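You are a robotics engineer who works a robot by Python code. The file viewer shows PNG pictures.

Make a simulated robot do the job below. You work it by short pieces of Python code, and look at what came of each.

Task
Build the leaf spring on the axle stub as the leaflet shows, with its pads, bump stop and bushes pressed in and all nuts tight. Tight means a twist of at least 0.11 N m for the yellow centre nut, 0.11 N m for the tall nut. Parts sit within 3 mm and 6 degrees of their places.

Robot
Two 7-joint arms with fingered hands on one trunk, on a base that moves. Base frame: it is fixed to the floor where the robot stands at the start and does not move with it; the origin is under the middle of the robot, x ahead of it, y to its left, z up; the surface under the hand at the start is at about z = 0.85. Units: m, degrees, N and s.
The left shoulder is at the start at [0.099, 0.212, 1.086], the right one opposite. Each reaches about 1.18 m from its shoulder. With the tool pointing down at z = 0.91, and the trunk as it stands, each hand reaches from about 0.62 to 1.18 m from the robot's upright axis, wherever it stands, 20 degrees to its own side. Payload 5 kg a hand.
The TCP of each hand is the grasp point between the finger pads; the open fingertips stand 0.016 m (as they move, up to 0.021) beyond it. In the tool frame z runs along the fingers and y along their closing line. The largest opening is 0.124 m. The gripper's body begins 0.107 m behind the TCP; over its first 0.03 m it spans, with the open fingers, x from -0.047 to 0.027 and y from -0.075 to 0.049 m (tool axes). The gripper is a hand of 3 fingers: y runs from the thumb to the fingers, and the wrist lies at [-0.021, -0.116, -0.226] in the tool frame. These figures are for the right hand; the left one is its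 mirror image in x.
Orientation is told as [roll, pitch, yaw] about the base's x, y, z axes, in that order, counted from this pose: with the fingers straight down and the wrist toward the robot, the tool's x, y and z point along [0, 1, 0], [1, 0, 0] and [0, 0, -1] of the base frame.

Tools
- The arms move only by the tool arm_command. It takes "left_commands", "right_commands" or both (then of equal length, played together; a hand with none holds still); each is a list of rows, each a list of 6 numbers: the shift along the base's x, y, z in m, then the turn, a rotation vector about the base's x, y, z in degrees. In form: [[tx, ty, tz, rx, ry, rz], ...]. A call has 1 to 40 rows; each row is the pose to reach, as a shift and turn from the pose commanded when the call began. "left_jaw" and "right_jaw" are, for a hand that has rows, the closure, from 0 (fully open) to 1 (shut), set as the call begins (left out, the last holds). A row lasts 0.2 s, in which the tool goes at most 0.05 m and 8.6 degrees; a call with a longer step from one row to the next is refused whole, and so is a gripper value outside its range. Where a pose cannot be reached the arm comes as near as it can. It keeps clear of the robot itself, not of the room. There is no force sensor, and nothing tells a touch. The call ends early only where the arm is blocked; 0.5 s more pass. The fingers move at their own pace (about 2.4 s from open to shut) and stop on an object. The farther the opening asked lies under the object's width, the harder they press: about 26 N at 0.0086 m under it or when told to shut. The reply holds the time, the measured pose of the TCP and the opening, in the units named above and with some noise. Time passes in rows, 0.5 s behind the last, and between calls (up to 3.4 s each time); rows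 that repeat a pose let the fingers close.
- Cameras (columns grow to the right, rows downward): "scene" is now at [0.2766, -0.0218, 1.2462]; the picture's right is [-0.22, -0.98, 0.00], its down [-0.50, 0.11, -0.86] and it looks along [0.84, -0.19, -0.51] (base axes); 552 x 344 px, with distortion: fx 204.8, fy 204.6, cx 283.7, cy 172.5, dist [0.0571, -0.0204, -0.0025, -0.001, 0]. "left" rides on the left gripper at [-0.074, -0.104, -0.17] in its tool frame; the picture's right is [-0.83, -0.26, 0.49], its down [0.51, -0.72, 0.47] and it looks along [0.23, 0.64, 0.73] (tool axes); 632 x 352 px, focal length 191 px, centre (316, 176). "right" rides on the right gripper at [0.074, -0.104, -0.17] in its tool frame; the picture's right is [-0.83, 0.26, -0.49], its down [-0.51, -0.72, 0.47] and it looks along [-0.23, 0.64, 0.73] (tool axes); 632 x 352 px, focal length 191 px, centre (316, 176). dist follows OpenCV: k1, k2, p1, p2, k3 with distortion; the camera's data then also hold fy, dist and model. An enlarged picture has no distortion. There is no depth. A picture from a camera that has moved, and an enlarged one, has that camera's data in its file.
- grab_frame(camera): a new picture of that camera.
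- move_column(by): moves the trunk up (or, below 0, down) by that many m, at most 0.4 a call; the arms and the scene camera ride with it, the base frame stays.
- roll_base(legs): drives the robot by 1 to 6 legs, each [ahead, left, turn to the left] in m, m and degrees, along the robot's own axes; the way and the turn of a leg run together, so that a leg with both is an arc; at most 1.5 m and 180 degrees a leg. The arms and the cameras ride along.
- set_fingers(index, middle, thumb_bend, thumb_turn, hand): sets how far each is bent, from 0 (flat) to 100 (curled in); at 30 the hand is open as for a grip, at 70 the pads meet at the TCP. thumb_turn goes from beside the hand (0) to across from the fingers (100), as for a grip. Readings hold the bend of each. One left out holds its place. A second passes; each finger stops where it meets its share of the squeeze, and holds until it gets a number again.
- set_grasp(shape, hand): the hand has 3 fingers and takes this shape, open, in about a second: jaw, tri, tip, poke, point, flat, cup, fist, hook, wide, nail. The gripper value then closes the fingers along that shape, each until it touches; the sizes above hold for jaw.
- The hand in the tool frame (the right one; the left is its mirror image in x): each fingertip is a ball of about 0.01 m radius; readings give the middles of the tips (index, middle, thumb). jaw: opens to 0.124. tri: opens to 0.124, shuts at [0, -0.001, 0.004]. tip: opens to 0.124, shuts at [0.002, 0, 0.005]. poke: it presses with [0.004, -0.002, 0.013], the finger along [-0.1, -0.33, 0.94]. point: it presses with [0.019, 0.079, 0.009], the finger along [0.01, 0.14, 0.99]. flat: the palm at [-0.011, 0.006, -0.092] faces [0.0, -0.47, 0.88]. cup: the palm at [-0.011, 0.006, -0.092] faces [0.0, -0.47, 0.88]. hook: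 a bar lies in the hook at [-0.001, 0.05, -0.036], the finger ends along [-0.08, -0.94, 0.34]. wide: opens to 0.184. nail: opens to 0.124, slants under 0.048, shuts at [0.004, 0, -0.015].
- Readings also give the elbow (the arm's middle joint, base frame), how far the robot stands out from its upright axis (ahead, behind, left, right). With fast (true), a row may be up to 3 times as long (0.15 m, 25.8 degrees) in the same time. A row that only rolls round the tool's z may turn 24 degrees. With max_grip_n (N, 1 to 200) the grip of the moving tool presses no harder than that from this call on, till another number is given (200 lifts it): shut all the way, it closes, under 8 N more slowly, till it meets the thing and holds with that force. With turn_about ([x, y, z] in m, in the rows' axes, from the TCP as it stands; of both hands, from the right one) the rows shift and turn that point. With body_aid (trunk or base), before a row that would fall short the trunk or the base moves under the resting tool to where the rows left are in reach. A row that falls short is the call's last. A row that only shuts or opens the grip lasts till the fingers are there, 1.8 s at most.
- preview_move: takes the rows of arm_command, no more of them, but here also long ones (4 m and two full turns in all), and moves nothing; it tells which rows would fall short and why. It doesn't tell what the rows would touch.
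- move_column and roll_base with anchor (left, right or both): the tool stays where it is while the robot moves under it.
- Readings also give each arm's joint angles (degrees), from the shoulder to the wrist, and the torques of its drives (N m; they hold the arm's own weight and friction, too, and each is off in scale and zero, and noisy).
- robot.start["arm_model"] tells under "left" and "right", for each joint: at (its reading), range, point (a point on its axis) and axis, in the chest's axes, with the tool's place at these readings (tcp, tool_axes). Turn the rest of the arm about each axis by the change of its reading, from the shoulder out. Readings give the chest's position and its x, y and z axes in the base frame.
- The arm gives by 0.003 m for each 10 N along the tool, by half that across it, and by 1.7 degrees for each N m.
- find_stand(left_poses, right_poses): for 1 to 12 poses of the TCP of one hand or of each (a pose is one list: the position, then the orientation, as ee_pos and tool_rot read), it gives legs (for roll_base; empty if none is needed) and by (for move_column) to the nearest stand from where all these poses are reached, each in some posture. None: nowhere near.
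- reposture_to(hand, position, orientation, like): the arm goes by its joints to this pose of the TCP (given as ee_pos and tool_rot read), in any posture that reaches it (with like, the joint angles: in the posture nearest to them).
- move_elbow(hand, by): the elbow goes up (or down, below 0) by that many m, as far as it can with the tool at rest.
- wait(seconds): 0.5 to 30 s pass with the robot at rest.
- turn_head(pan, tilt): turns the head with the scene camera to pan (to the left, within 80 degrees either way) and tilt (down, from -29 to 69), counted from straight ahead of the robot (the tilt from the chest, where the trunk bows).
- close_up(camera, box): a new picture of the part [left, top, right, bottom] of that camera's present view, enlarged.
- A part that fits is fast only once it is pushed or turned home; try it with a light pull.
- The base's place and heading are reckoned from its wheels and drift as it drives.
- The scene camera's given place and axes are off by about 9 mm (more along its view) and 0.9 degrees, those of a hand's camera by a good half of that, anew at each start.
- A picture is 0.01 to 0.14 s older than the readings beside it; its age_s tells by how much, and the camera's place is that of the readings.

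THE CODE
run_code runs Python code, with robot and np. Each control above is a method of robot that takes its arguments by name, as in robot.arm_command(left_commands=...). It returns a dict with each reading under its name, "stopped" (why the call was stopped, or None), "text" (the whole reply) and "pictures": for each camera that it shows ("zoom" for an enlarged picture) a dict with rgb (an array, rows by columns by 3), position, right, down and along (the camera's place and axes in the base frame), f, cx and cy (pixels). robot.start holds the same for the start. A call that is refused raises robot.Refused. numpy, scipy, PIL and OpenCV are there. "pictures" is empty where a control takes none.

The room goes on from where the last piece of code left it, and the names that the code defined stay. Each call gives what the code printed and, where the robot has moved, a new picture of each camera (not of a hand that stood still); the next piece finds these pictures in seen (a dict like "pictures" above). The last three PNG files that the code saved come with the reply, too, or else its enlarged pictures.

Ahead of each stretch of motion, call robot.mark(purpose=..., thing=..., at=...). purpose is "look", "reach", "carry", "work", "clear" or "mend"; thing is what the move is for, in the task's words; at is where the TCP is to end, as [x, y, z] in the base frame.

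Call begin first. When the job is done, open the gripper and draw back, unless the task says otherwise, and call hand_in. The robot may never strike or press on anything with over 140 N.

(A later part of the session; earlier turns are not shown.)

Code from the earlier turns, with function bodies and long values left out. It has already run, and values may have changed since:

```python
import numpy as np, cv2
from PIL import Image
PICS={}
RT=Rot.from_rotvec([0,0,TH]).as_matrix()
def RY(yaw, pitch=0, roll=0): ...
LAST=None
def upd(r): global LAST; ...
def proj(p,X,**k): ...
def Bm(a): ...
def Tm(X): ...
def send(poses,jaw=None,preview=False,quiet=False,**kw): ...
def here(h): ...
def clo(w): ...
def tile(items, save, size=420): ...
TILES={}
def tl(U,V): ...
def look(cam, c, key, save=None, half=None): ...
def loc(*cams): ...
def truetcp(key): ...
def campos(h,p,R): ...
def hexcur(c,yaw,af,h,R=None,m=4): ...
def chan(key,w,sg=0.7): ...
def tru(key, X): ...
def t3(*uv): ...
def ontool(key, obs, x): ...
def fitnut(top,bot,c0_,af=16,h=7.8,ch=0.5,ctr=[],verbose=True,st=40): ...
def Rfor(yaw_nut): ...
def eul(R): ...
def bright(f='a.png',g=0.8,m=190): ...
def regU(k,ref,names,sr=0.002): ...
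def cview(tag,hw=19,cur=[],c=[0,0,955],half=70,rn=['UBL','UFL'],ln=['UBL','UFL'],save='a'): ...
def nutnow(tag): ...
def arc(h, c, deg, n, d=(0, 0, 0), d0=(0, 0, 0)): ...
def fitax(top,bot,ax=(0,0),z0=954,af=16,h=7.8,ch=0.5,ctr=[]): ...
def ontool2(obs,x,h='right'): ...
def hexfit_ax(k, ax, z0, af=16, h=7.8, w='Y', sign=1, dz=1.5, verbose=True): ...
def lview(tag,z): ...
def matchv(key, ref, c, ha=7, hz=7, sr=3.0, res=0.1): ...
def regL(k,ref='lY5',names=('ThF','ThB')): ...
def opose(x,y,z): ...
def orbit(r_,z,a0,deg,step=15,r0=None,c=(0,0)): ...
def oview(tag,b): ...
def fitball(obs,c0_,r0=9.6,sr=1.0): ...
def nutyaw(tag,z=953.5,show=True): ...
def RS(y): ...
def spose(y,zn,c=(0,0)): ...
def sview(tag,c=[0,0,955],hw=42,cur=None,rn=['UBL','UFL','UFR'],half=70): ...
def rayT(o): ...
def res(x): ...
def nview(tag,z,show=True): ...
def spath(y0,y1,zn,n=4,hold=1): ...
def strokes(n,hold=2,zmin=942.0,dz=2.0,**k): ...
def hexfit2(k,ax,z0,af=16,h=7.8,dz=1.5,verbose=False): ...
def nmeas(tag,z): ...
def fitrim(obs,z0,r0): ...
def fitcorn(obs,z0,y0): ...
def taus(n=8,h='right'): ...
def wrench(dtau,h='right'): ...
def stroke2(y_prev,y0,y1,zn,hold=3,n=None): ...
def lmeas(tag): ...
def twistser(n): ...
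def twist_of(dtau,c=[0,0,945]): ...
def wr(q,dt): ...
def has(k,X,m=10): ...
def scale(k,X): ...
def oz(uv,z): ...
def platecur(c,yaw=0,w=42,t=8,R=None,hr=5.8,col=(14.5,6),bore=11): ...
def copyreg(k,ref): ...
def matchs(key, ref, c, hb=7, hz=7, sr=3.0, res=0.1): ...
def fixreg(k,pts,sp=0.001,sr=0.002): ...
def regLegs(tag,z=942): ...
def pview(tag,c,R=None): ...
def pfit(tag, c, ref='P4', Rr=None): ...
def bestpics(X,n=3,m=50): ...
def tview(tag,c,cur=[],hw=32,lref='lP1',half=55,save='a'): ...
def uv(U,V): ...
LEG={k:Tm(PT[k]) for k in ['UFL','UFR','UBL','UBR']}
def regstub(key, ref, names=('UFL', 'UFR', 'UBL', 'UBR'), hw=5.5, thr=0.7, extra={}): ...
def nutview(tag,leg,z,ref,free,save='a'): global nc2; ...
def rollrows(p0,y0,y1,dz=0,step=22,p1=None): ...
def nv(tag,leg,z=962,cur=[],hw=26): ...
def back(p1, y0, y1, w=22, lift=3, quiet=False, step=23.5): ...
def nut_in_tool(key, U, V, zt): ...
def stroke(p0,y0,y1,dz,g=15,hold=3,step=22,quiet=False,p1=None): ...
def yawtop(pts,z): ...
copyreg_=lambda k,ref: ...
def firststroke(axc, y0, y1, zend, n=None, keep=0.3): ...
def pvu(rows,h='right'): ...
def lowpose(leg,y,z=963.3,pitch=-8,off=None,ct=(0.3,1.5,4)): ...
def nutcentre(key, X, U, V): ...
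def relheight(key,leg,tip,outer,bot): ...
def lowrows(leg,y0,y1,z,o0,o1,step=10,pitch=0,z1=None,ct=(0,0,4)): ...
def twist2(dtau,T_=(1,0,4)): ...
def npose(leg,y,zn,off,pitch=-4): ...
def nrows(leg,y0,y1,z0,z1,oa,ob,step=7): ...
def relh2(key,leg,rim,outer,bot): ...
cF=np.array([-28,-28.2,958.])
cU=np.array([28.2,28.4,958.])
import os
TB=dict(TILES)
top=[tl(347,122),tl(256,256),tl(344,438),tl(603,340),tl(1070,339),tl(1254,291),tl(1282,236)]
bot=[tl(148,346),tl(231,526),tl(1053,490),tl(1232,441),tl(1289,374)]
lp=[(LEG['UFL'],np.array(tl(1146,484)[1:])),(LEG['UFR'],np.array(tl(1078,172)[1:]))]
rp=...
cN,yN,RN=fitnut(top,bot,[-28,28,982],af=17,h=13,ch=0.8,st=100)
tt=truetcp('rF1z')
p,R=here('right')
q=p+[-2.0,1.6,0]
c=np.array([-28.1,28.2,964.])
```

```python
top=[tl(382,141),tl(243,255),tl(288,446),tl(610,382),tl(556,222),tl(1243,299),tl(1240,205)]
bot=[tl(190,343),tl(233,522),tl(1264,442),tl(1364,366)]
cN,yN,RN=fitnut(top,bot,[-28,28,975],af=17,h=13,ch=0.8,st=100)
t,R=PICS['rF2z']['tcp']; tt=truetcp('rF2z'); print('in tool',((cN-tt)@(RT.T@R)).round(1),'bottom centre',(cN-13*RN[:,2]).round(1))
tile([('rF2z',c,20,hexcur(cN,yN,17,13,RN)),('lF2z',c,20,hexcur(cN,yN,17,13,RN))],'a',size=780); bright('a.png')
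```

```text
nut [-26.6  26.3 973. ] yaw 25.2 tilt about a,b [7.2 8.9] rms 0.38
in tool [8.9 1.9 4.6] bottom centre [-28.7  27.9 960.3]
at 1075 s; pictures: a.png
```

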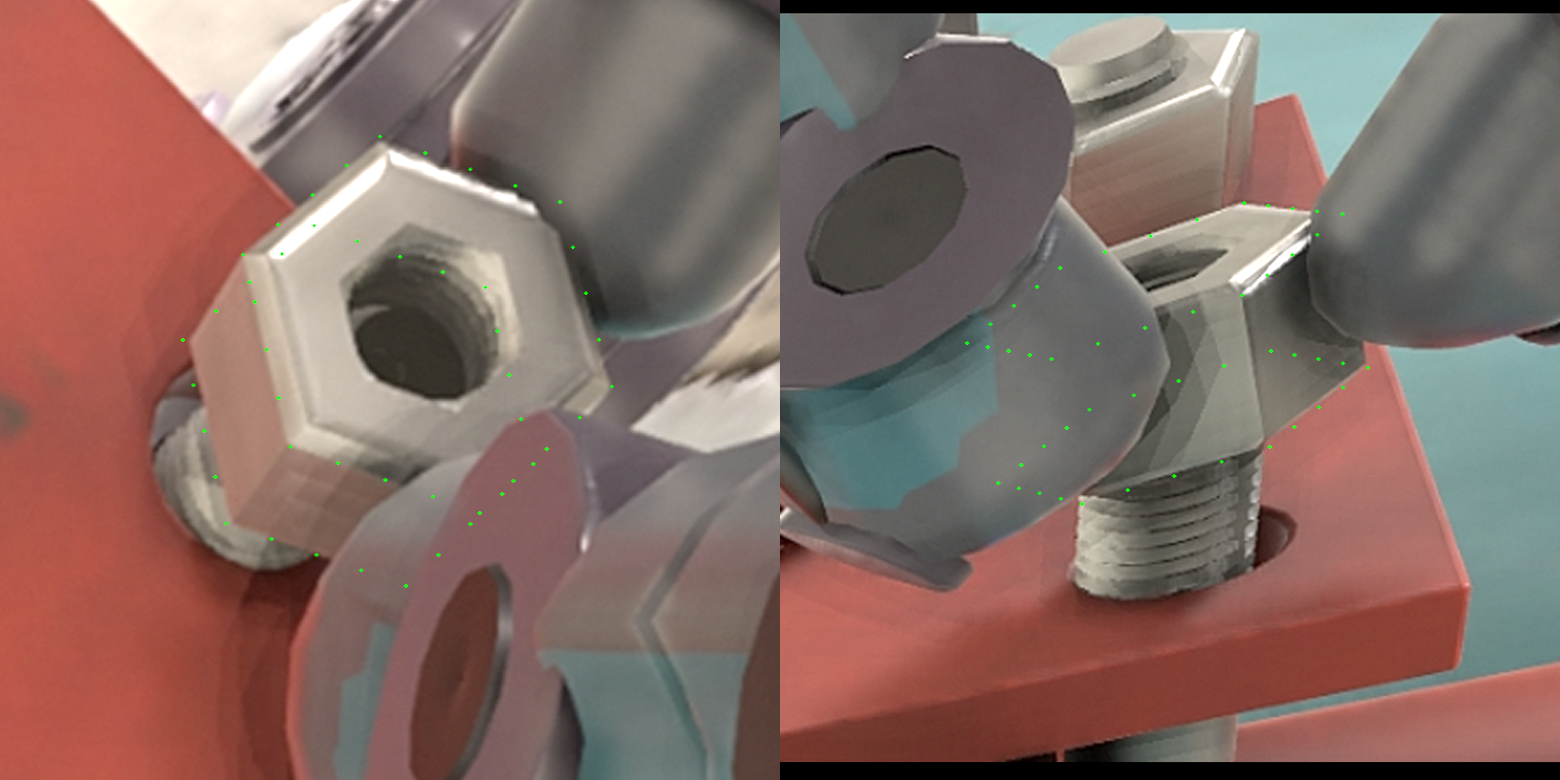

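```python
robot.mark(purpose='reach',thing='tall nut',at=list(Bm([-32.8,28.7,969.5])))
p,R=here('right')
send({'right':[(Bm(p+[0,0,-2]),R),(Bm(p+[0,0,-3]),R),(Bm(p+[0,-1,0]),R),(Bm(p+[0,-4,8]),RY(207)),(Bm([-32.8,28.7,993]),RY(214))]},{'right':clo(32)})
upd(robot.set_grasp(shape='tri',hand='right'))
look('right',[0,0,955],'rF3w',half=70); regstub('rF3w','rF1w',names=('UFR','UBL','UBR'))
c=np.array([-28.1,28.2,962.]); look('right',c,'rF3z',half=24); look('left',c,'lF3z',half=26); copyreg('lF3z','lF1z'); look('scene',c,'sF3z',half=14); loc('scene')
tile([('rF3z',c,18,[]),('lF3z',c,18,[]),('sF3z',c,18,[])],'a',size=530); bright('a.png')
```

```text
clock 1076.1 stopped None
right T [-33.6  28.9 994.3] rpy [  -0.3   -0.1 -146. ] w 0.0298 tip bend [58.0, 94.0, 61.0, 100.0] 
   tips [[0.0012, 0.0262, 0.0052], [-0.0118, -0.0049, -0.0581], [0.0003, -0.0256, 0.004]] 
   q [144.3, 15.0, -92.5, 100.4, 137.1, -111.7, -124.3] tau [36.88, 0.92, 15.28, -5.15, 0.83, -1.13, 0.11] elbow [-0.026 -0.326  1.216]
regstub 3 res [0.7, 0.3, 1.0] true TCP [-29.   27.8 991.2] cmd [-32.8  28.7 993. ]
autoreg [('scene', 27)]
at 1077 s; pictures: scene, right, a.png
```

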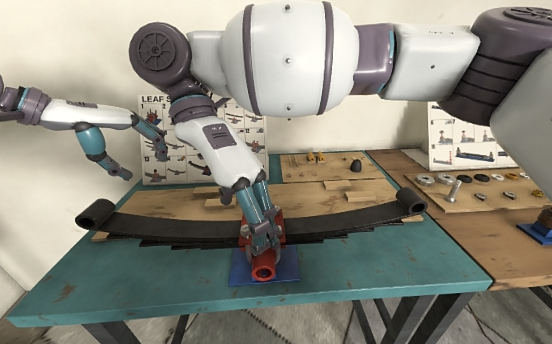

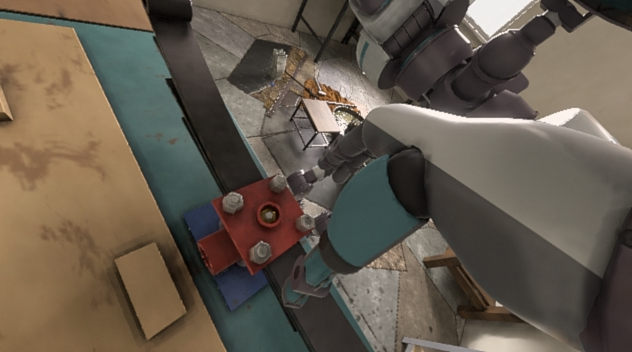

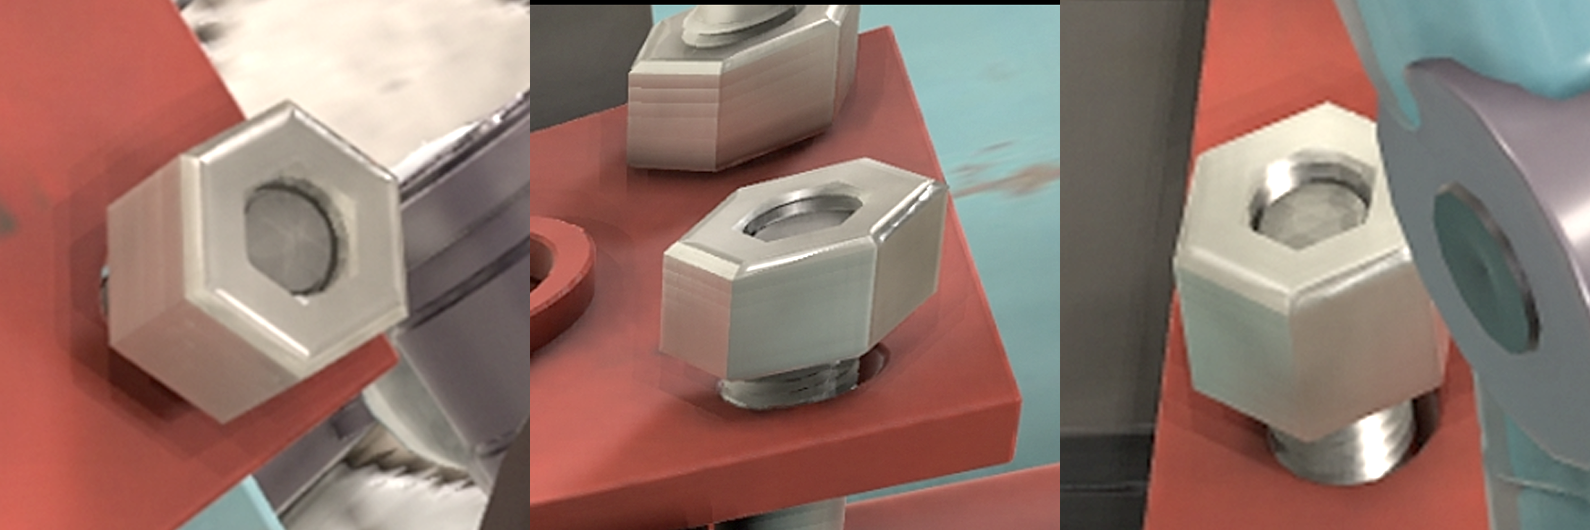

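```python
top=[tl(180,156),tl(288,99),tl(398,178),tl(408,318),tl(308,372),tl(183,297),tl(664,256),tl(733,281),tl(874,246),tl(947,187),tl(1290,316),tl(1175,262)]
bot=[tl(107,208),tl(109,345),tl(224,422),tl(660,349),tl(729,378),tl(869,353),tl(938,291),tl(1310,441),tl(1193,389),tl(1441,388)]
cN,yN,RN=fitnut(top,bot,[-28,28,967],af=17,h=12.1,ch=0.0,st=100)
```

```text
nut [-28.2  27.9 967.1] yaw 25.5 tilt about a,b [1.  1.1] rms 0.45
at 1077 s; pictures: none, as the robot has not moved
```

```python
pc=np.array([-32.5,28.7,970.0])
p,R=here('right')
# fingers close on the way down
rows=[(Bm(p+[0,0,0.]),RY(214+3*i)) for i in range(1,4)]+[(Bm([pc[0],pc[1],z]),RY(y)) for z,y in ((992,226),(991,228),(989,230),(986,231),(982,232),(977,232),(972,232),(970,232))]
ok=pvu(rows+rollrows(pc,232,-68,dz=-1.2))
if ok:
    send({'right':rows},{'right':clo(25)},quiet=True)
    robot.mark(purpose='work',thing='tall nut',at=list(Bm([-32.5,28.7,964.3])))
    stroke(pc,232,-68,-1.2)
    nv('F4',LEG['UFL'],z=962,hw=22)
```

```text
25 every row is in reach
clock 1084.7 stopped None
right T [-32.3  28.  969.4] rpy [  0.1   0.2 -68.4] w 0.005 tri bend [70.0, 70.0, 66.0, 100.0] 
   tips [[0.012, 0.0088, 0.0052], [-0.0127, 0.008, 0.0048], [0.001, -0.0175, 0.0032]] 
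   q [157.8, 11.7, -102.1, 117.9, 107.1, -108.1, 166.6] tau [31.33, 3.83, 12.08, -5.77, 0.15, -1.48, -0.07] elbow [-0.068 -0.3    1.315]
autoreg [('scene', 16)]
at 1085 s; pictures: scene, right, a.png
```

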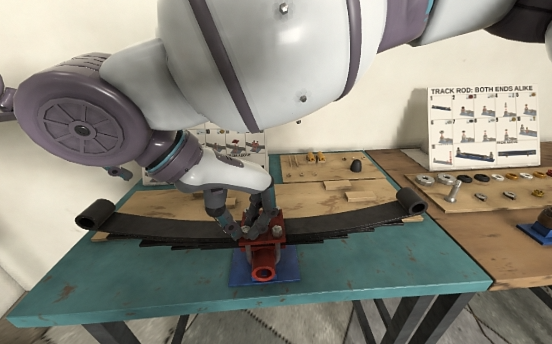

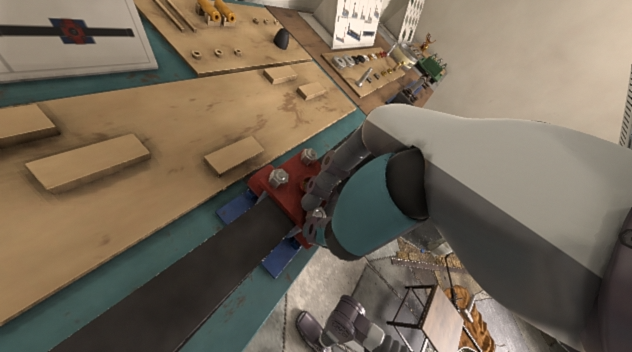

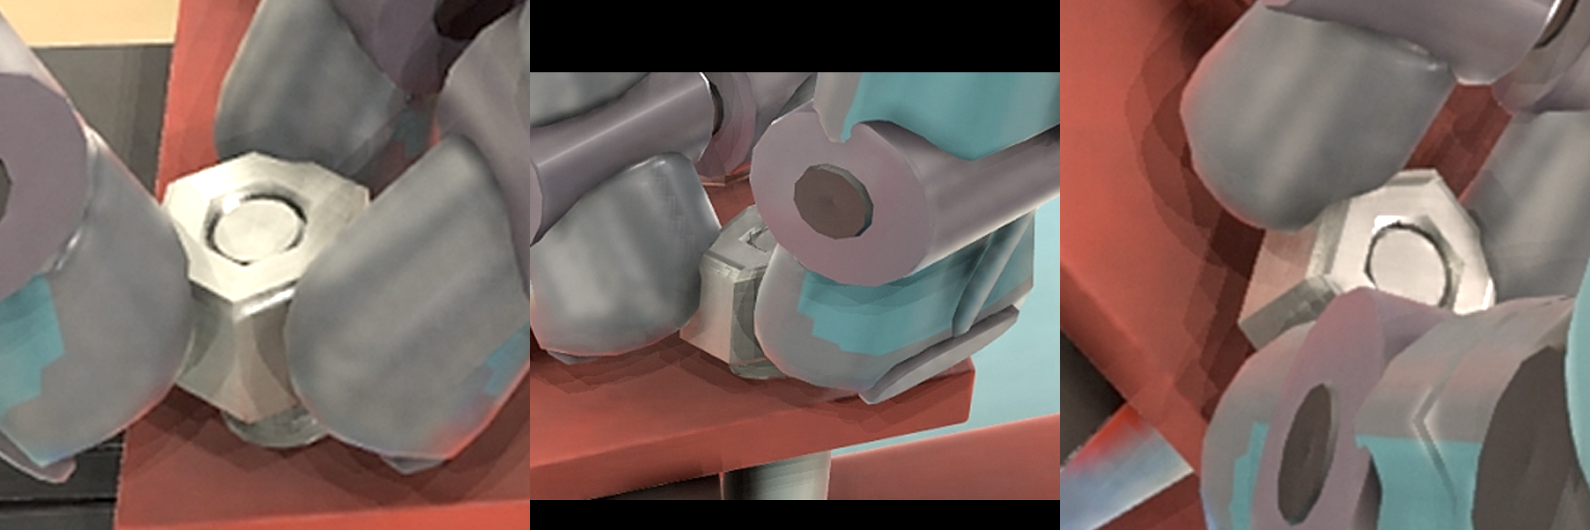

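```python
for z in (968.4,967.8,967.2):
    pc=np.array([-32.5,28.7,z])
    back(pc,-68,232,quiet=True)
    stroke(pc,232,-68,-1.2,quiet=True)
pc=np.array([-32.5,28.7,966.8])
back(pc,-68,232,quiet=True)
stroke(pc,232,-8,-1.0,p1=[-31.3,28.5,965.9])
nv('F5',LEG['UFL'],z=958,hw=22)
```

```text
clock 1123.5 stopped None
right T [-31.4  28.3 966.4] rpy [ 0.2 -0.2 -8.2] w 0.0027 tri bend [70.0, 71.0, 67.0, 100.0] 
   tips [[0.0115, 0.0079, 0.0045], [-0.0133, 0.0052, 0.0049], [0.0012, -0.0132, 0.0028]] 
   q [155.2, 24.9, -97.8, 133.7, 78.0, -91.4, 115.9] tau [29.54, -1.89, 14.82, -8.11, -1.72, 0.94, 0.48] elbow [-0.082 -0.406  1.285]
autoreg [('scene', 16)]
at 1124 s; pictures: scene, right, a.png
```

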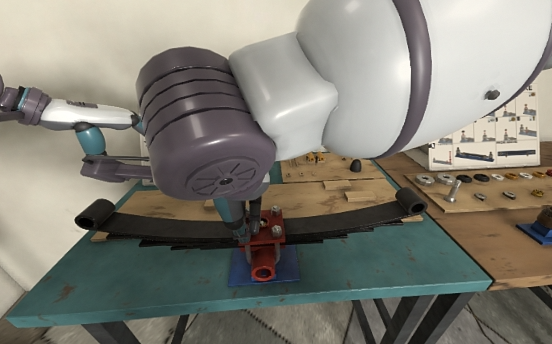

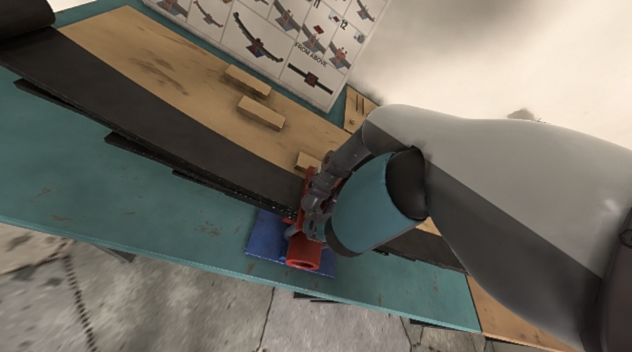

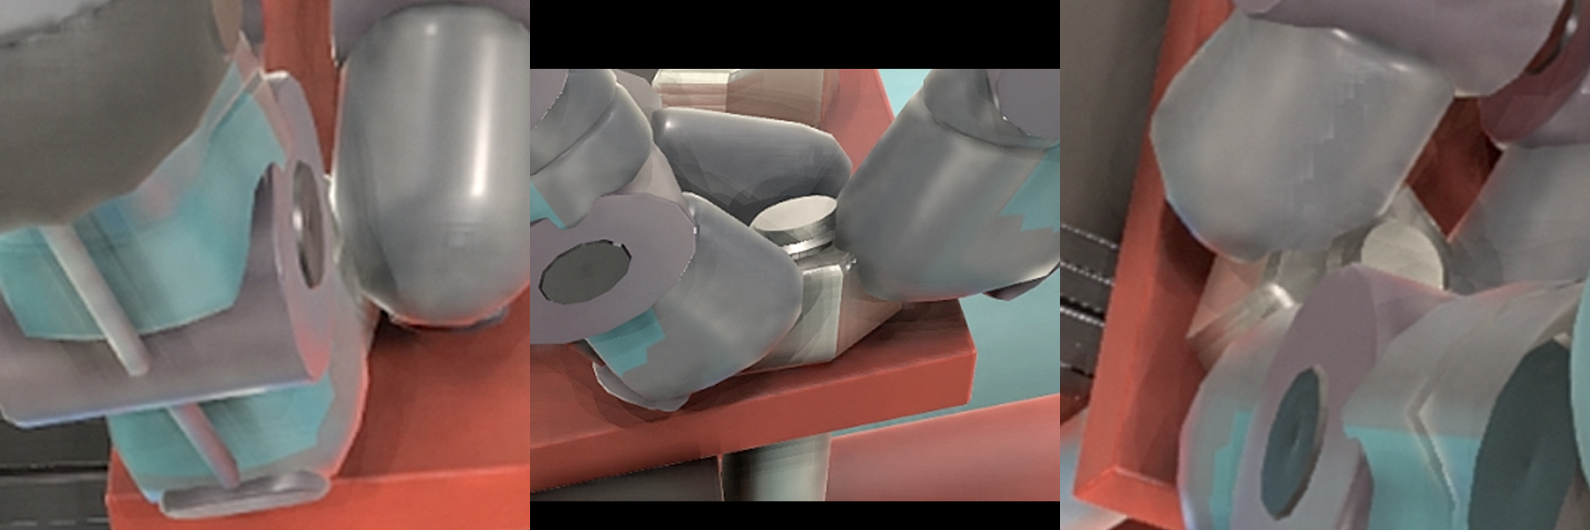

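```python
pc=np.array([-32.6,28.7,965.6])
back(pc,-8,172,w=24,quiet=True)
pm=np.array([-31.8,28.6,964.5])
rows=[(Bm(pc),RY(172))]*3+rollrows(pc,172,95,step=20,p1=pm)+rollrows(pm,95,22,step=12.5,p1=[-31.4,28.2,964.2])
send({'right':rows},{'right':1.0},fast=True,max_grip_n=200)
TL=np.vstack([LAST['right_joint torques'],twistser(1)]); print(TL)
nv('F6',LEG['UFL'],z=958,hw=22)
```

```text
!! right err 0.0067 None clock: 1132.1
left_ee_pos: [0.9025, 0.1967, 1.0171]
left_tool_rot: [0.1, -15.2, -72.9]
left_gripper_width: 0.0568
left_shape: jaw
left_bend: [51.0, 52.0, 50.0, 100.0]
left_fingertips: [[-0.0089, 0.0384, 0.0045], [0.0162, 0.0363, 0.0048], [-0.0001, -0.039, 0.0032]]
left_joint angles: [-22.8, 105.5, 70.2, 110.4, 116.4, -46.2, -19.8]
left_joint torques: [25.83, 13.72, 15.57, -1.97, 0.55, 1.48, 0.19]

clock 1132.1 stopped None
right T [-36.2  28.6 968.9] rpy [ 0.2  0.  22.4] w 0.0 tri bend [73.0, 74.0, 70.0, 100.0] 
   tips [[0.011, -0.0035, 0.0009], [-0.0129, -0.0051, -0.0012], [-0.0005, -0.0063, 0.0021]] 
   q [152.3, 34.2, -96.4, 136.1, 73.5, -74.1, 84.4] tau [25.98, -1.29, 8.83, -12.4, -2.97, -1.08, 0.1] elbow [-0.103 -0.474  1.252]
[[ 25.98  -1.29   8.83 -12.4   -2.97  -1.08   0.1 ]
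 [ 23.2   -2.42   6.41 -10.6   -2.48  -1.34   0.01]]
autoreg [('scene', 12)]
at 1133 s; pictures: scene, right, a.png
```

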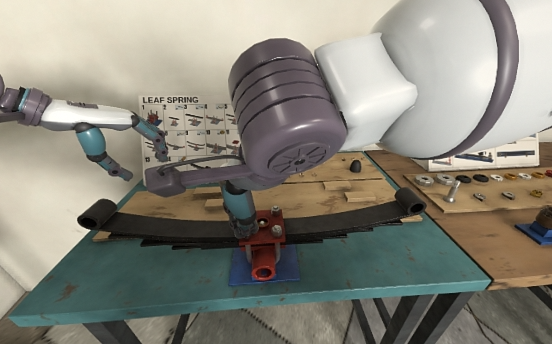

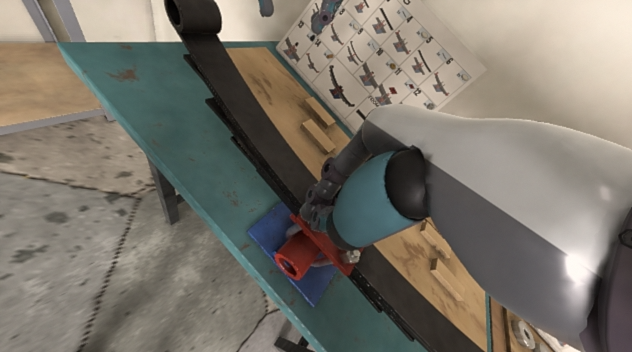

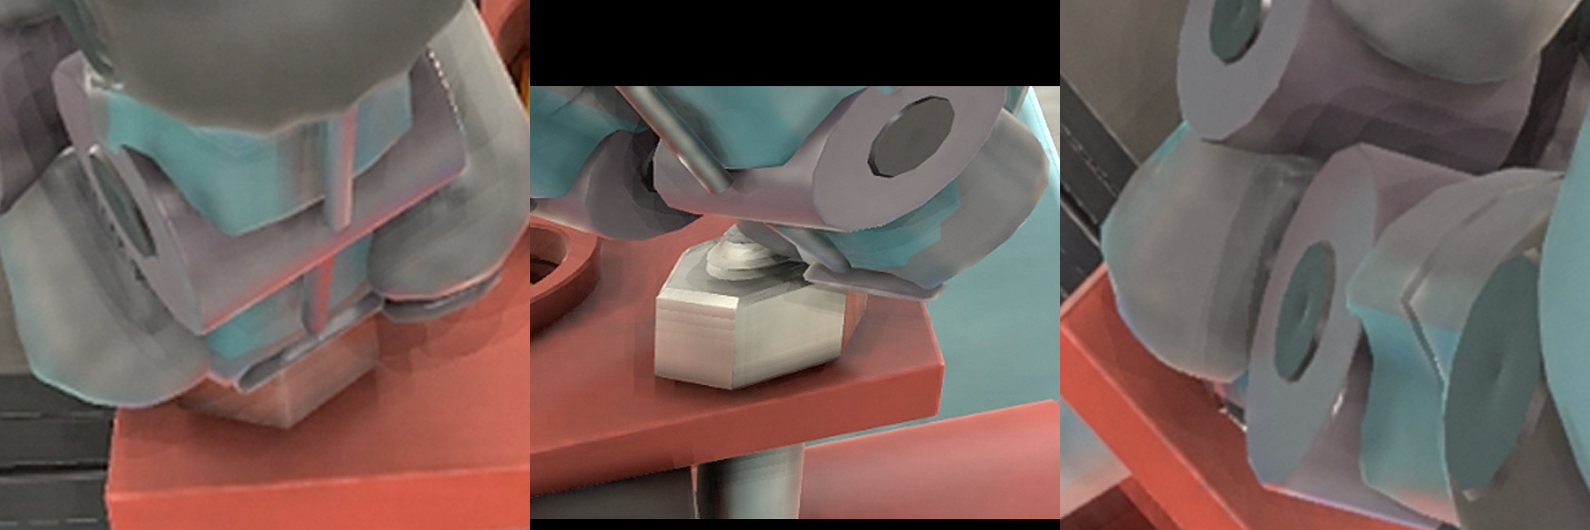

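```python
robot.mark(purpose='mend',thing='tall nut',at=list(Bm([-31.6,28.4,964.3])))
p,R=here('right')
rows=[(Bm(p+[0,0,4]),R)]*2+[(Bm(p+[0,0,5]),RY(y)) for y in (30,42,54,66)]
send({'right':rows},{'right':clo(26)},fast=True)
c=np.array([-28.1,28.2,958.]); look('right',c,'rF7z',half=22); look('left',c,'lF7z',half=26); copyreg('lF7z','lF1z'); look('scene',c,'sF7z',half=14); loc('scene'); look('right',[0,0,955],'rF7w',half=70)
tile([('rF7z',c,16,[]),('lF7z',c,16,[]),('sF7z',c,16,[])],'a',size=530); bright('a.png')
```

```text
clock 1134.9 stopped None
right T [-32.1  27.3 969.2] rpy [-0.  -0.2 65.7] w 0.027 tri bend [61.0, 62.0, 61.0, 100.0] 
   tips [[0.0121, 0.0232, 0.0043], [-0.0117, 0.0231, 0.0054], [-0.0004, -0.0238, 0.0028]] 
   q [142.1, 41.7, -89.6, 129.9, 90.0, -56.6, 26.7] tau [29.47, -1.87, 14.91, -5.55, -0.18, 1.08, 0.2] elbow [-0.114 -0.526  1.179]
autoreg [('scene', 34)]
at 1135 s; pictures: scene, right, a.png
```

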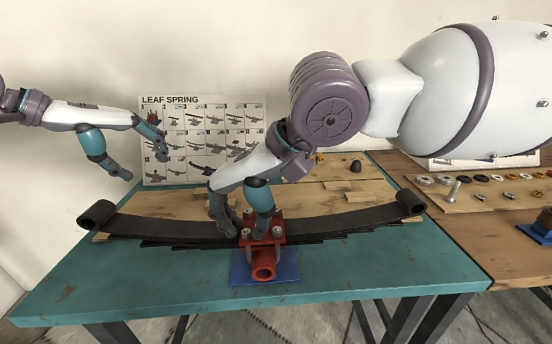

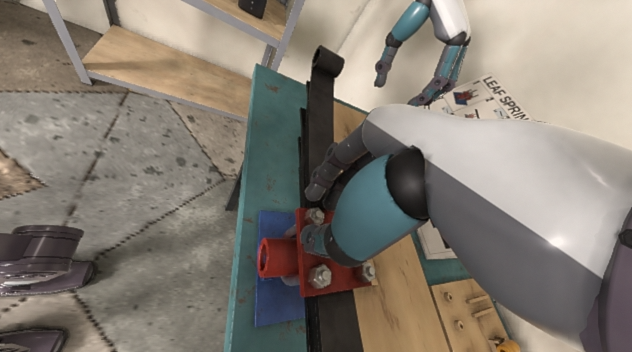

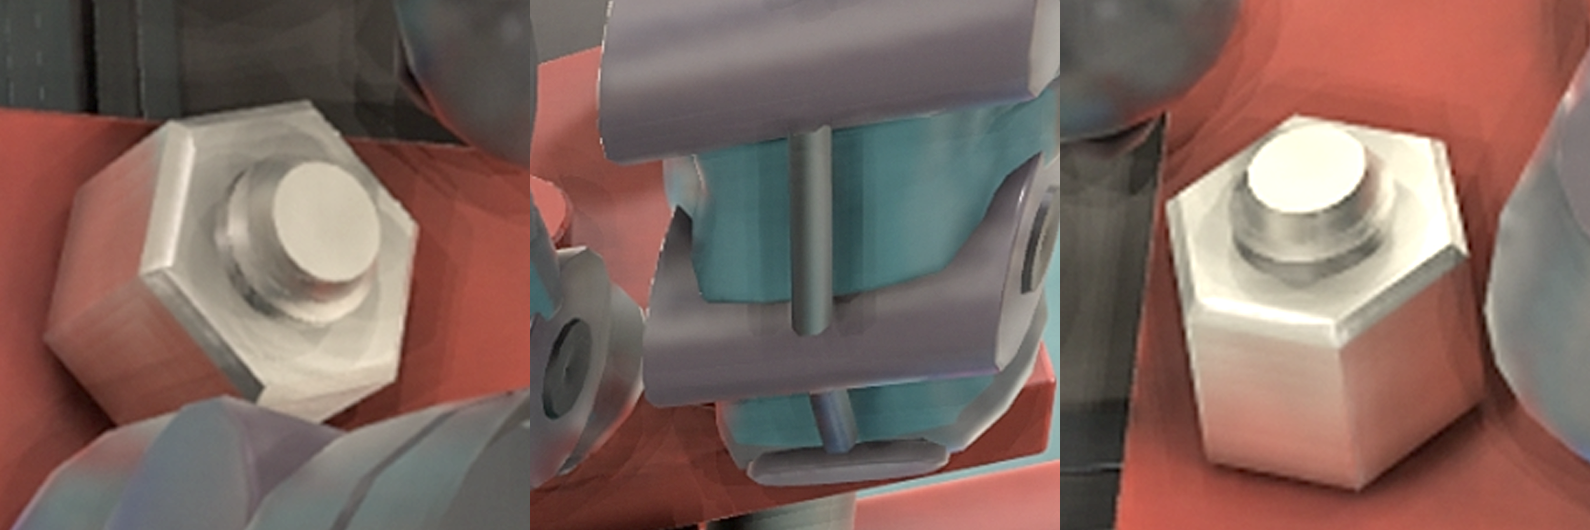

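```python
relh2('rF7z',LEG['UFL'],[(274,210),(285,175),(315,161),(355,180),(378,235),(367,270),(340,283),(295,262)],[(168,120),(308,100),(419,226),(394,380),(139,272)],[(76,200),(45,337)])
relh2('sF7z',LEG['UFL'],[(1247,172),(1265,137),(1310,125),(1350,138),(1366,165),(1348,198),(1305,213),(1263,200)],[(1166,205),(1192,318),(1337,345),(1467,255),(1445,140)],[(1206,462),(1360,490),(1480,403)])
tile([('rF7w',LEG['UFR'],12,[Bm(LEG['UFR'])]),('rF7w',LEG['UBR'],12,[Bm(LEG['UBR'])]),('rF7w',LEG['UFL'],12,[Bm(LEG['UFL'])])],'b',size=400)
```

```text
rF7z shoulder below tip 5.13 yaw 42.5 af 16.99 h 12.43 r 3.53 rms px 2.3
sF7z shoulder below tip 5.13 yaw 42.5 af 16.91 h 12.40 r 3.56 rms px 2.6
at 1135 s; pictures: b.png
```

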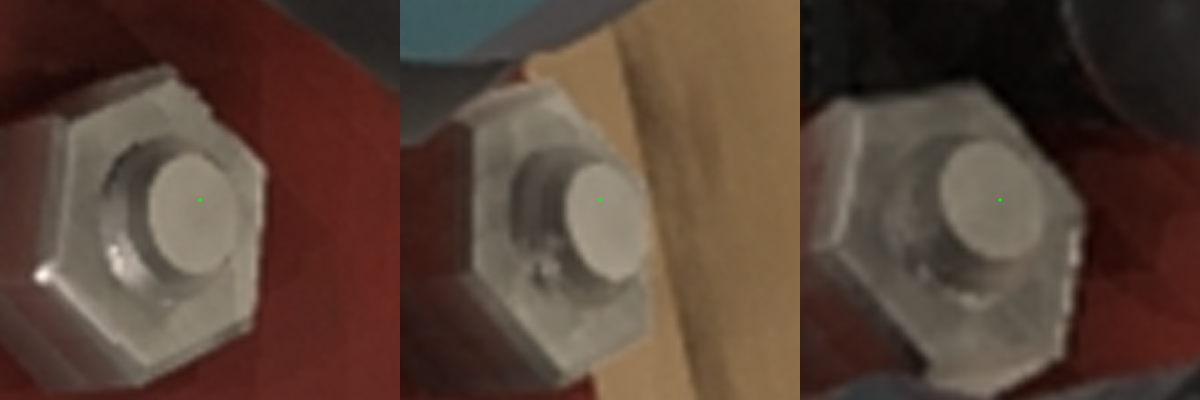

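```python
cR=np.array([28.2,-27.8,958.])
look('scene',cF,'sF7f',half=14); look('scene',cR,'sF7r',half=14); look('left',cU,'lF7u',half=20); copyreg('lF7u','lF1z'); look('left',cR,'lF7r',half=16); copyreg('lF7r','lF1z'); look('right',cF,'rF7f',half=22); loc('scene')
tile([('sF7f',cF,15,hexcur([-28,-28.2,960.8],45,17,12.3)),('rF7f',cF,15,hexcur([-28,-28.2,960.8],45,17,12.3)),('sF7r',cR,15,hexcur([28.2,-27.8,960.8],41,17,12.3))],'a',size=530); TA=dict(TILES)
tile([('lF7u',cU,15,hexcur([28.2,28.4,960.8],37.6,17,12.3)),('lF7r',cR,15,hexcur([28.2,-27.8,960.8],41,17,12.3))],'b',size=530)
```

```text
autoreg [('scene', 34)]
at 1135 s; pictures: a.png, b.png
```

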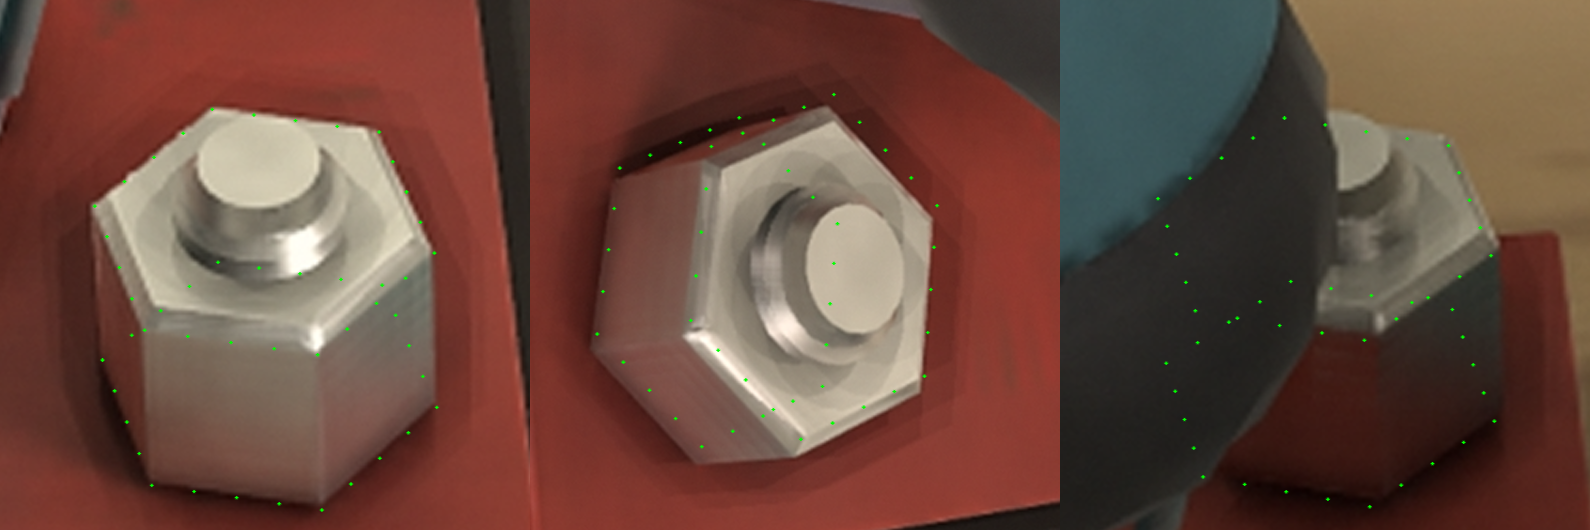

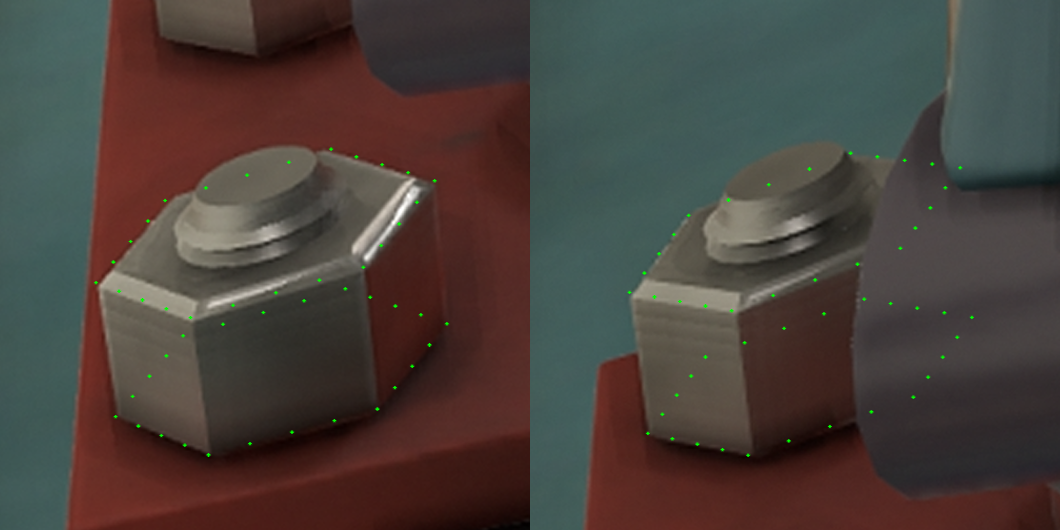

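```python
def yawof(R):
    y=RT.T@R[:,1]; return np.degrees(np.arctan2(y[1],y[0]))
for k in ['rA%d'%i for i in range(8,22)]+['rB%d'%i for i in range(9,20)]+['rB35','rD5','rF6']:
    if k in PICS:
        t,R=PICS[k]['tcp']; print(k,PICS[k]['pose'],Tm(t).round(1),'yaw %.0f'%yawof(R),'tilt %.1f'%np.degrees(np.arccos(-R[2,2])),(PICS[k]['tips']*1000).round(1).tolist())
sk=['lA%d'%i for i in range(10,22)]
rowsim=[]
for j in range(0,12,4):
    tile([(k,cU,20,hexcur([28.2,28.4,960.8],40,17,12.3,m=1)) for k in sk[j:j+4]],'t',size=400); rowsim.append(np.array(Image.open('t.png')))
Image.fromarray(np.vstack(rowsim)).save('a.png'); os.remove('t.png'); bright('a.png')
```

```text
rA8 right@736.7 [ 24.9  28.9 968.1] yaw -70 tilt 0.1 [[12.4, 13.3, 4.7], [-12.6, 7.6, 3.6], [1.7, -14.8, 2.6]]
rA9 right@741.5 [ 24.   27.6 967.1] yaw -130 tilt 0.2 [[11.7, 20.2, 5.0], [-13.3, 21.1, 5.5], [0.2, -22.1, 2.8]]
rA10 right@746.3 [ 22.5  29.2 966.9] yaw -70 tilt 0.2 [[12.6, 10.8, 5.4], [-11.8, 7.5, 3.9], [0.2, -14.7, 1.6]]
rA11 right@751.6 [ 24.4  28.3 968.1] yaw -130 tilt 0.2 [[12.4, 21.7, 4.8], [-12.0, 20.9, 5.3], [0.1, -21.1, 2.5]]
rA12 right@755.2 [ 26.2  26.9 968.3] yaw 50 tilt 0.4 [[13.2, 12.0, 6.1], [-13.0, 4.7, 3.2], [-2.2, -15.8, 1.5]]
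rA13 right@756.3 [ 24.2  27.7 973.3] yaw 20 tilt 0.5 [[12.5, 9.7, 5.5], [-14.2, -0.7, 0.4], [-1.2, -5.9, -0.3]]
rA14 right@757.8 [ 25.4  28.5 968.2] yaw 2 tilt 0.1 [[12.4, 21.0, 4.1], [-12.0, 20.8, 5.2], [-0.2, -27.7, 4.1]]
rA15 right@763.9 [ 22.5  29.  965.3] yaw -28 tilt 0.1 [[13.6, 11.5, 5.0], [-13.5, 9.9, 4.2], [-1.4, -14.2, 2.7]]
rA16 right@767.1 [ 24.1  30.9 965.4] yaw -57 tilt 0.4 [[13.6, 11.5, 5.0], [-13.2, 9.8, 3.3], [-2.4, -14.2, 2.7]]
rA17 right@770.2 [ 23.5  30.8 964.9] yaw -75 tilt 0.2 [[13.4, 11.6, 5.3], [-13.2, 9.8, 3.3], [-0.9, -14.0, 3.0]]
rA18 right@773.2 [ 24.8  28.4 967.7] yaw -76 tilt 0.4 [[11.5, 20.4, 4.9], [-12.0, 20.3, 4.2], [-0.3, -21.7, 3.7]]
rA19 right@779.2 [ 24.4  29.8 965.1] yaw -71 tilt 0.2 [[13.1, 10.2, 3.1], [-12.4, 11.1, 4.9], [1.2, -13.9, 3.6]]
rA20 right@782.0 [ 25.2  30.3 965.5] yaw -79 tilt 0.2 [[14.1, 9.7, 4.1], [-12.3, 11.8, 5.9], [0.1, -14.2, 4.0]]
rA21 right@784.9 [ 23.2  29.8 968.2] yaw -80 tilt 0.2 [[13.5, 24.1, 4.9], [-11.8, 23.8, 5.9], [0.4, -24.8, 2.7]]
rB9 right@853.1 [-34.1 -28.9 966.4] yaw 170 tilt 0.2 [[12.1, 21.5, 5.5], [-13.3, 19.2, 5.3], [0.1, -22.3, 3.3]]
rB10 right@859.0 [-31.7 -22.1 969.8] yaw 30 tilt 0.5 [[9.3, -7.4, 0.7], [-12.0, 10.5, 8.2], [-14.3, 6.0, -4.9]]
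rB11 right@860.7 [-33.2 -31.6 969.7] yaw 77 tilt 8.0 [[11.7, 21.7, 5.3], [-12.6, 22.3, 4.7], [-0.1, -23.5, 4.1]]
rB12 right@862.6 [-31.2 -27.  968.1] yaw -177 tilt 3.6 [[12.6, 19.7, 4.1], [-11.9, 18.7, 4.4], [0.1, -19.7, 4.3]]
rB13 right@870.1 [-28.3 -31.4 966.6] yaw 133 tilt 4.2 [[12.8, 5.7, 4.4], [-14.0, -0.2, 1.0], [-7.9, -5.3, 1.0]]
rB14 right@873.1 [-30.8 -29.8 972.6] yaw 133 tilt 3.7 [[12.5, 22.1, 5.1], [-11.8, 23.3, 4.3], [0.3, -24.0, 4.1]]
rB15 right@875.9 [-30.6 -27.8 966.6] yaw 169 tilt 2.8 [[12.8, 5.6, 4.9], [-13.2, 7.0, 3.9], [-0.3, -12.5, 2.2]]
rB16 right@879.0 [-30.9 -29.  967.2] yaw 169 tilt 2.2 [[12.9, 7.8, 6.1], [-13.0, 8.2, 6.9], [-0.7, -16.2, 4.0]]
rB17 right@885.0 [-30.3 -28.3 964.9] yaw 169 tilt 2.1 [[11.4, 3.5, 4.1], [-13.7, 3.0, 2.5], [1.5, -12.3, 3.5]]
rB18 right@888.2 [-32.9 -32.  964.6] yaw 169 tilt 1.9 [[11.6, 5.9, 4.4], [-12.6, 17.5, 4.4], [-0.2, -15.9, 5.2]]
rB19 right@892.0 [-28.3 -32.1 964.3] yaw 114 tilt 0.1 [[12.6, 3.3, 2.6], [-13.4, -1.0, -0.4], [-3.9, -7.0, 3.3]]
rB35 right@963.8 [-34.3 -25.8 964.3] yaw -76 tilt 0.3 [[11.2, 11.1, 2.9], [-12.3, -1.1, -0.5], [-4.4, -10.0, 1.1]]
rD5 right@1035.5 [ 24.1 -26.4 965.1] yaw -5 tilt 0.6 [[12.5, 6.2, 3.2], [-12.5, 9.8, 2.9], [-2.6, -11.1, 2.1]]
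rF6 right@1132.6 [-37.6  28.  972.8] yaw 22 tilt 0.4 [[9.9, -1.9, 1.9], [-14.6, -5.5, -1.9], [0.0, -3.5, 1.5]]
at 1135 s; pictures: a.png
```

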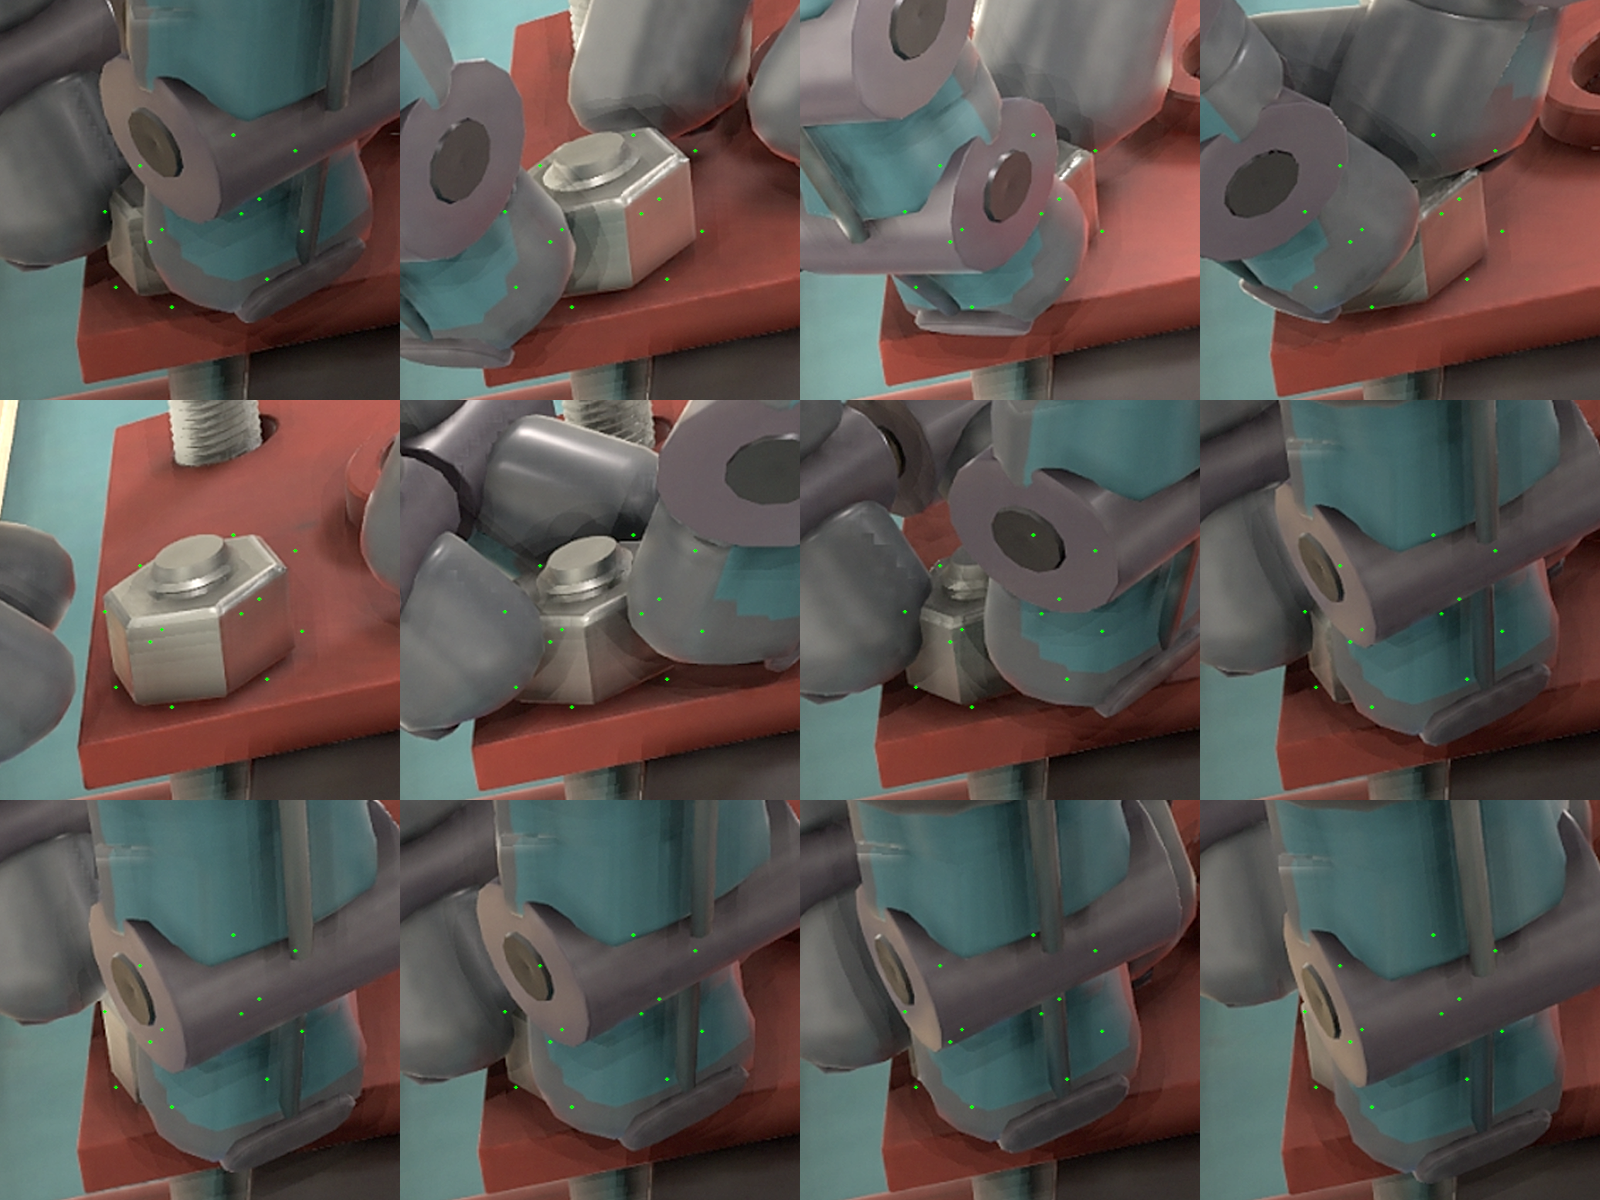

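```python
robot.mark(purpose='work',thing='tall nut',at=list(Bm([-31.5,28.4,964.1])))
pc=np.array([-31.6,28.4,964.1]); p,R=here('right')
send({'right':[(Bm(pc+[0,0,3]),RY(76)),(Bm(pc+[0,0,1]),RY(86)),(Bm(pc),RY(86))]},{'right':clo(22)},fast=True,quiet=True)
TU=np.array(LAST['right_joint torques']); print(TU)
send({'right':[(Bm(pc),RY(86))]*3+rollrows(pc,86,62,step=8)},{'right':1.0},max_grip_n=200)
def yawpic(tag,leg,cur=None):
    c=np.array([leg[0],leg[1],957.]); look('right',c,'r'+tag,half=22); look('left',c,'l'+tag,half=24); copyreg('l'+tag,'lF1z'); look('scene',c,'s'+tag,half=14); loc('scene')
    tile([(k+tag,c,17,[] if cur is None else hexcur([leg[0],leg[1],960.8],cur,17,12.3,m=1)) for k in 'slr'],'a',size=530); bright('a.png')
yawpic('F8',LEG['UFL'],42.5)
```

```text
[29.32 -1.92 13.35 -3.34  0.16  0.84  0.03]
clock 1138.3 stopped None
right T [-35.   24.4 965.8] rpy [ 0.2 -0.1 62. ] w 0.0041 tri bend [71.0, 69.0, 71.0, 100.0] 
   tips [[0.0126, 0.0064, 0.0042], [-0.0134, 0.013, 0.003], [-0.0009, -0.0089, 0.0036]] 
   q [144.5, 41.7, -91.6, 131.0, 88.1, -56.4, 32.3] tau [30.19, -4.69, 15.7, -8.35, -1.75, 1.57, 0.13] elbow [-0.116 -0.525  1.19 ]
autoreg [('scene', 23)]
at 1138 s; pictures: scene, right, a.png
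```

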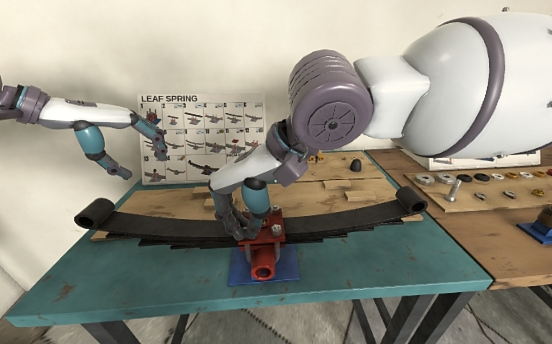

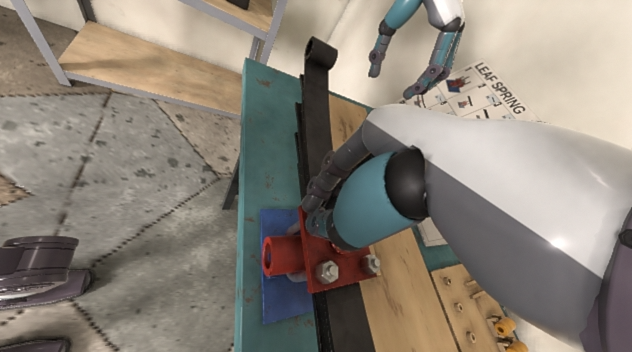

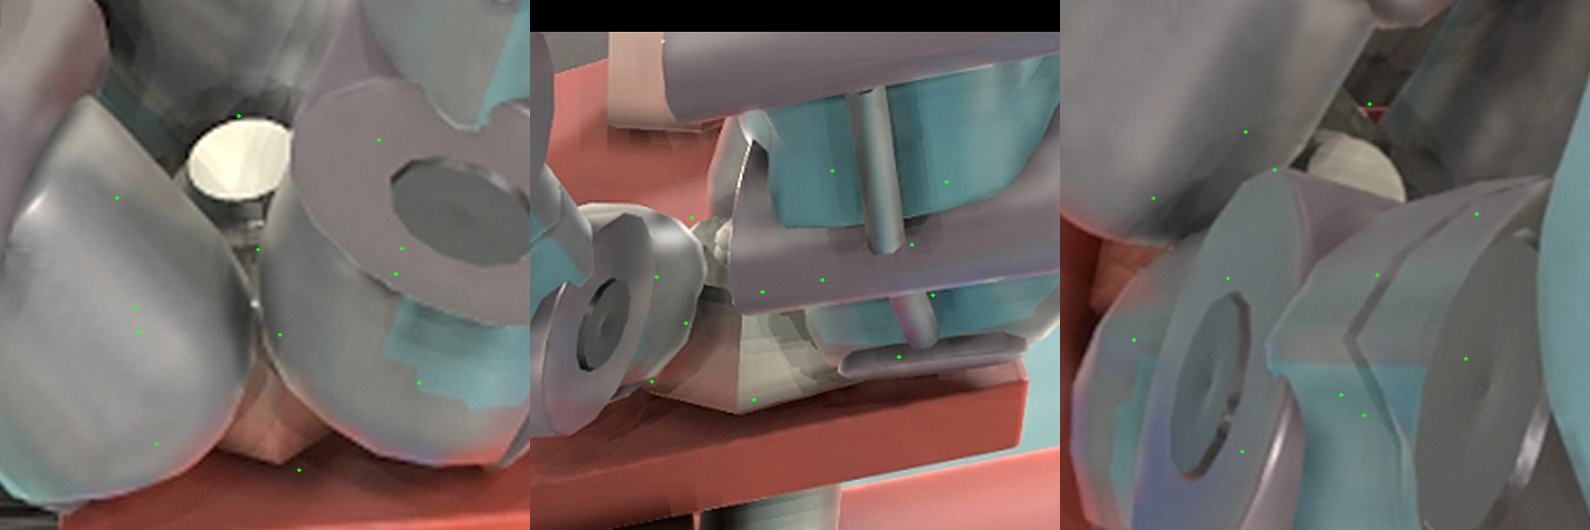

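```python
cL=np.array([-28.1,28.2,952.])
copyreg('lF6','lF1z')
tile([('lF6',cL,20,[]),('lF8',cL,20,[])],'a',size=780); bright('a.png')
print(twist2(np.array(LAST['right_joint torques'])-TU,(0,0,4)))
```

```text
(array([-0.25]), array([[8.5, 3.2, 2.9]]))
at 1138 s; pictures: a.png
```

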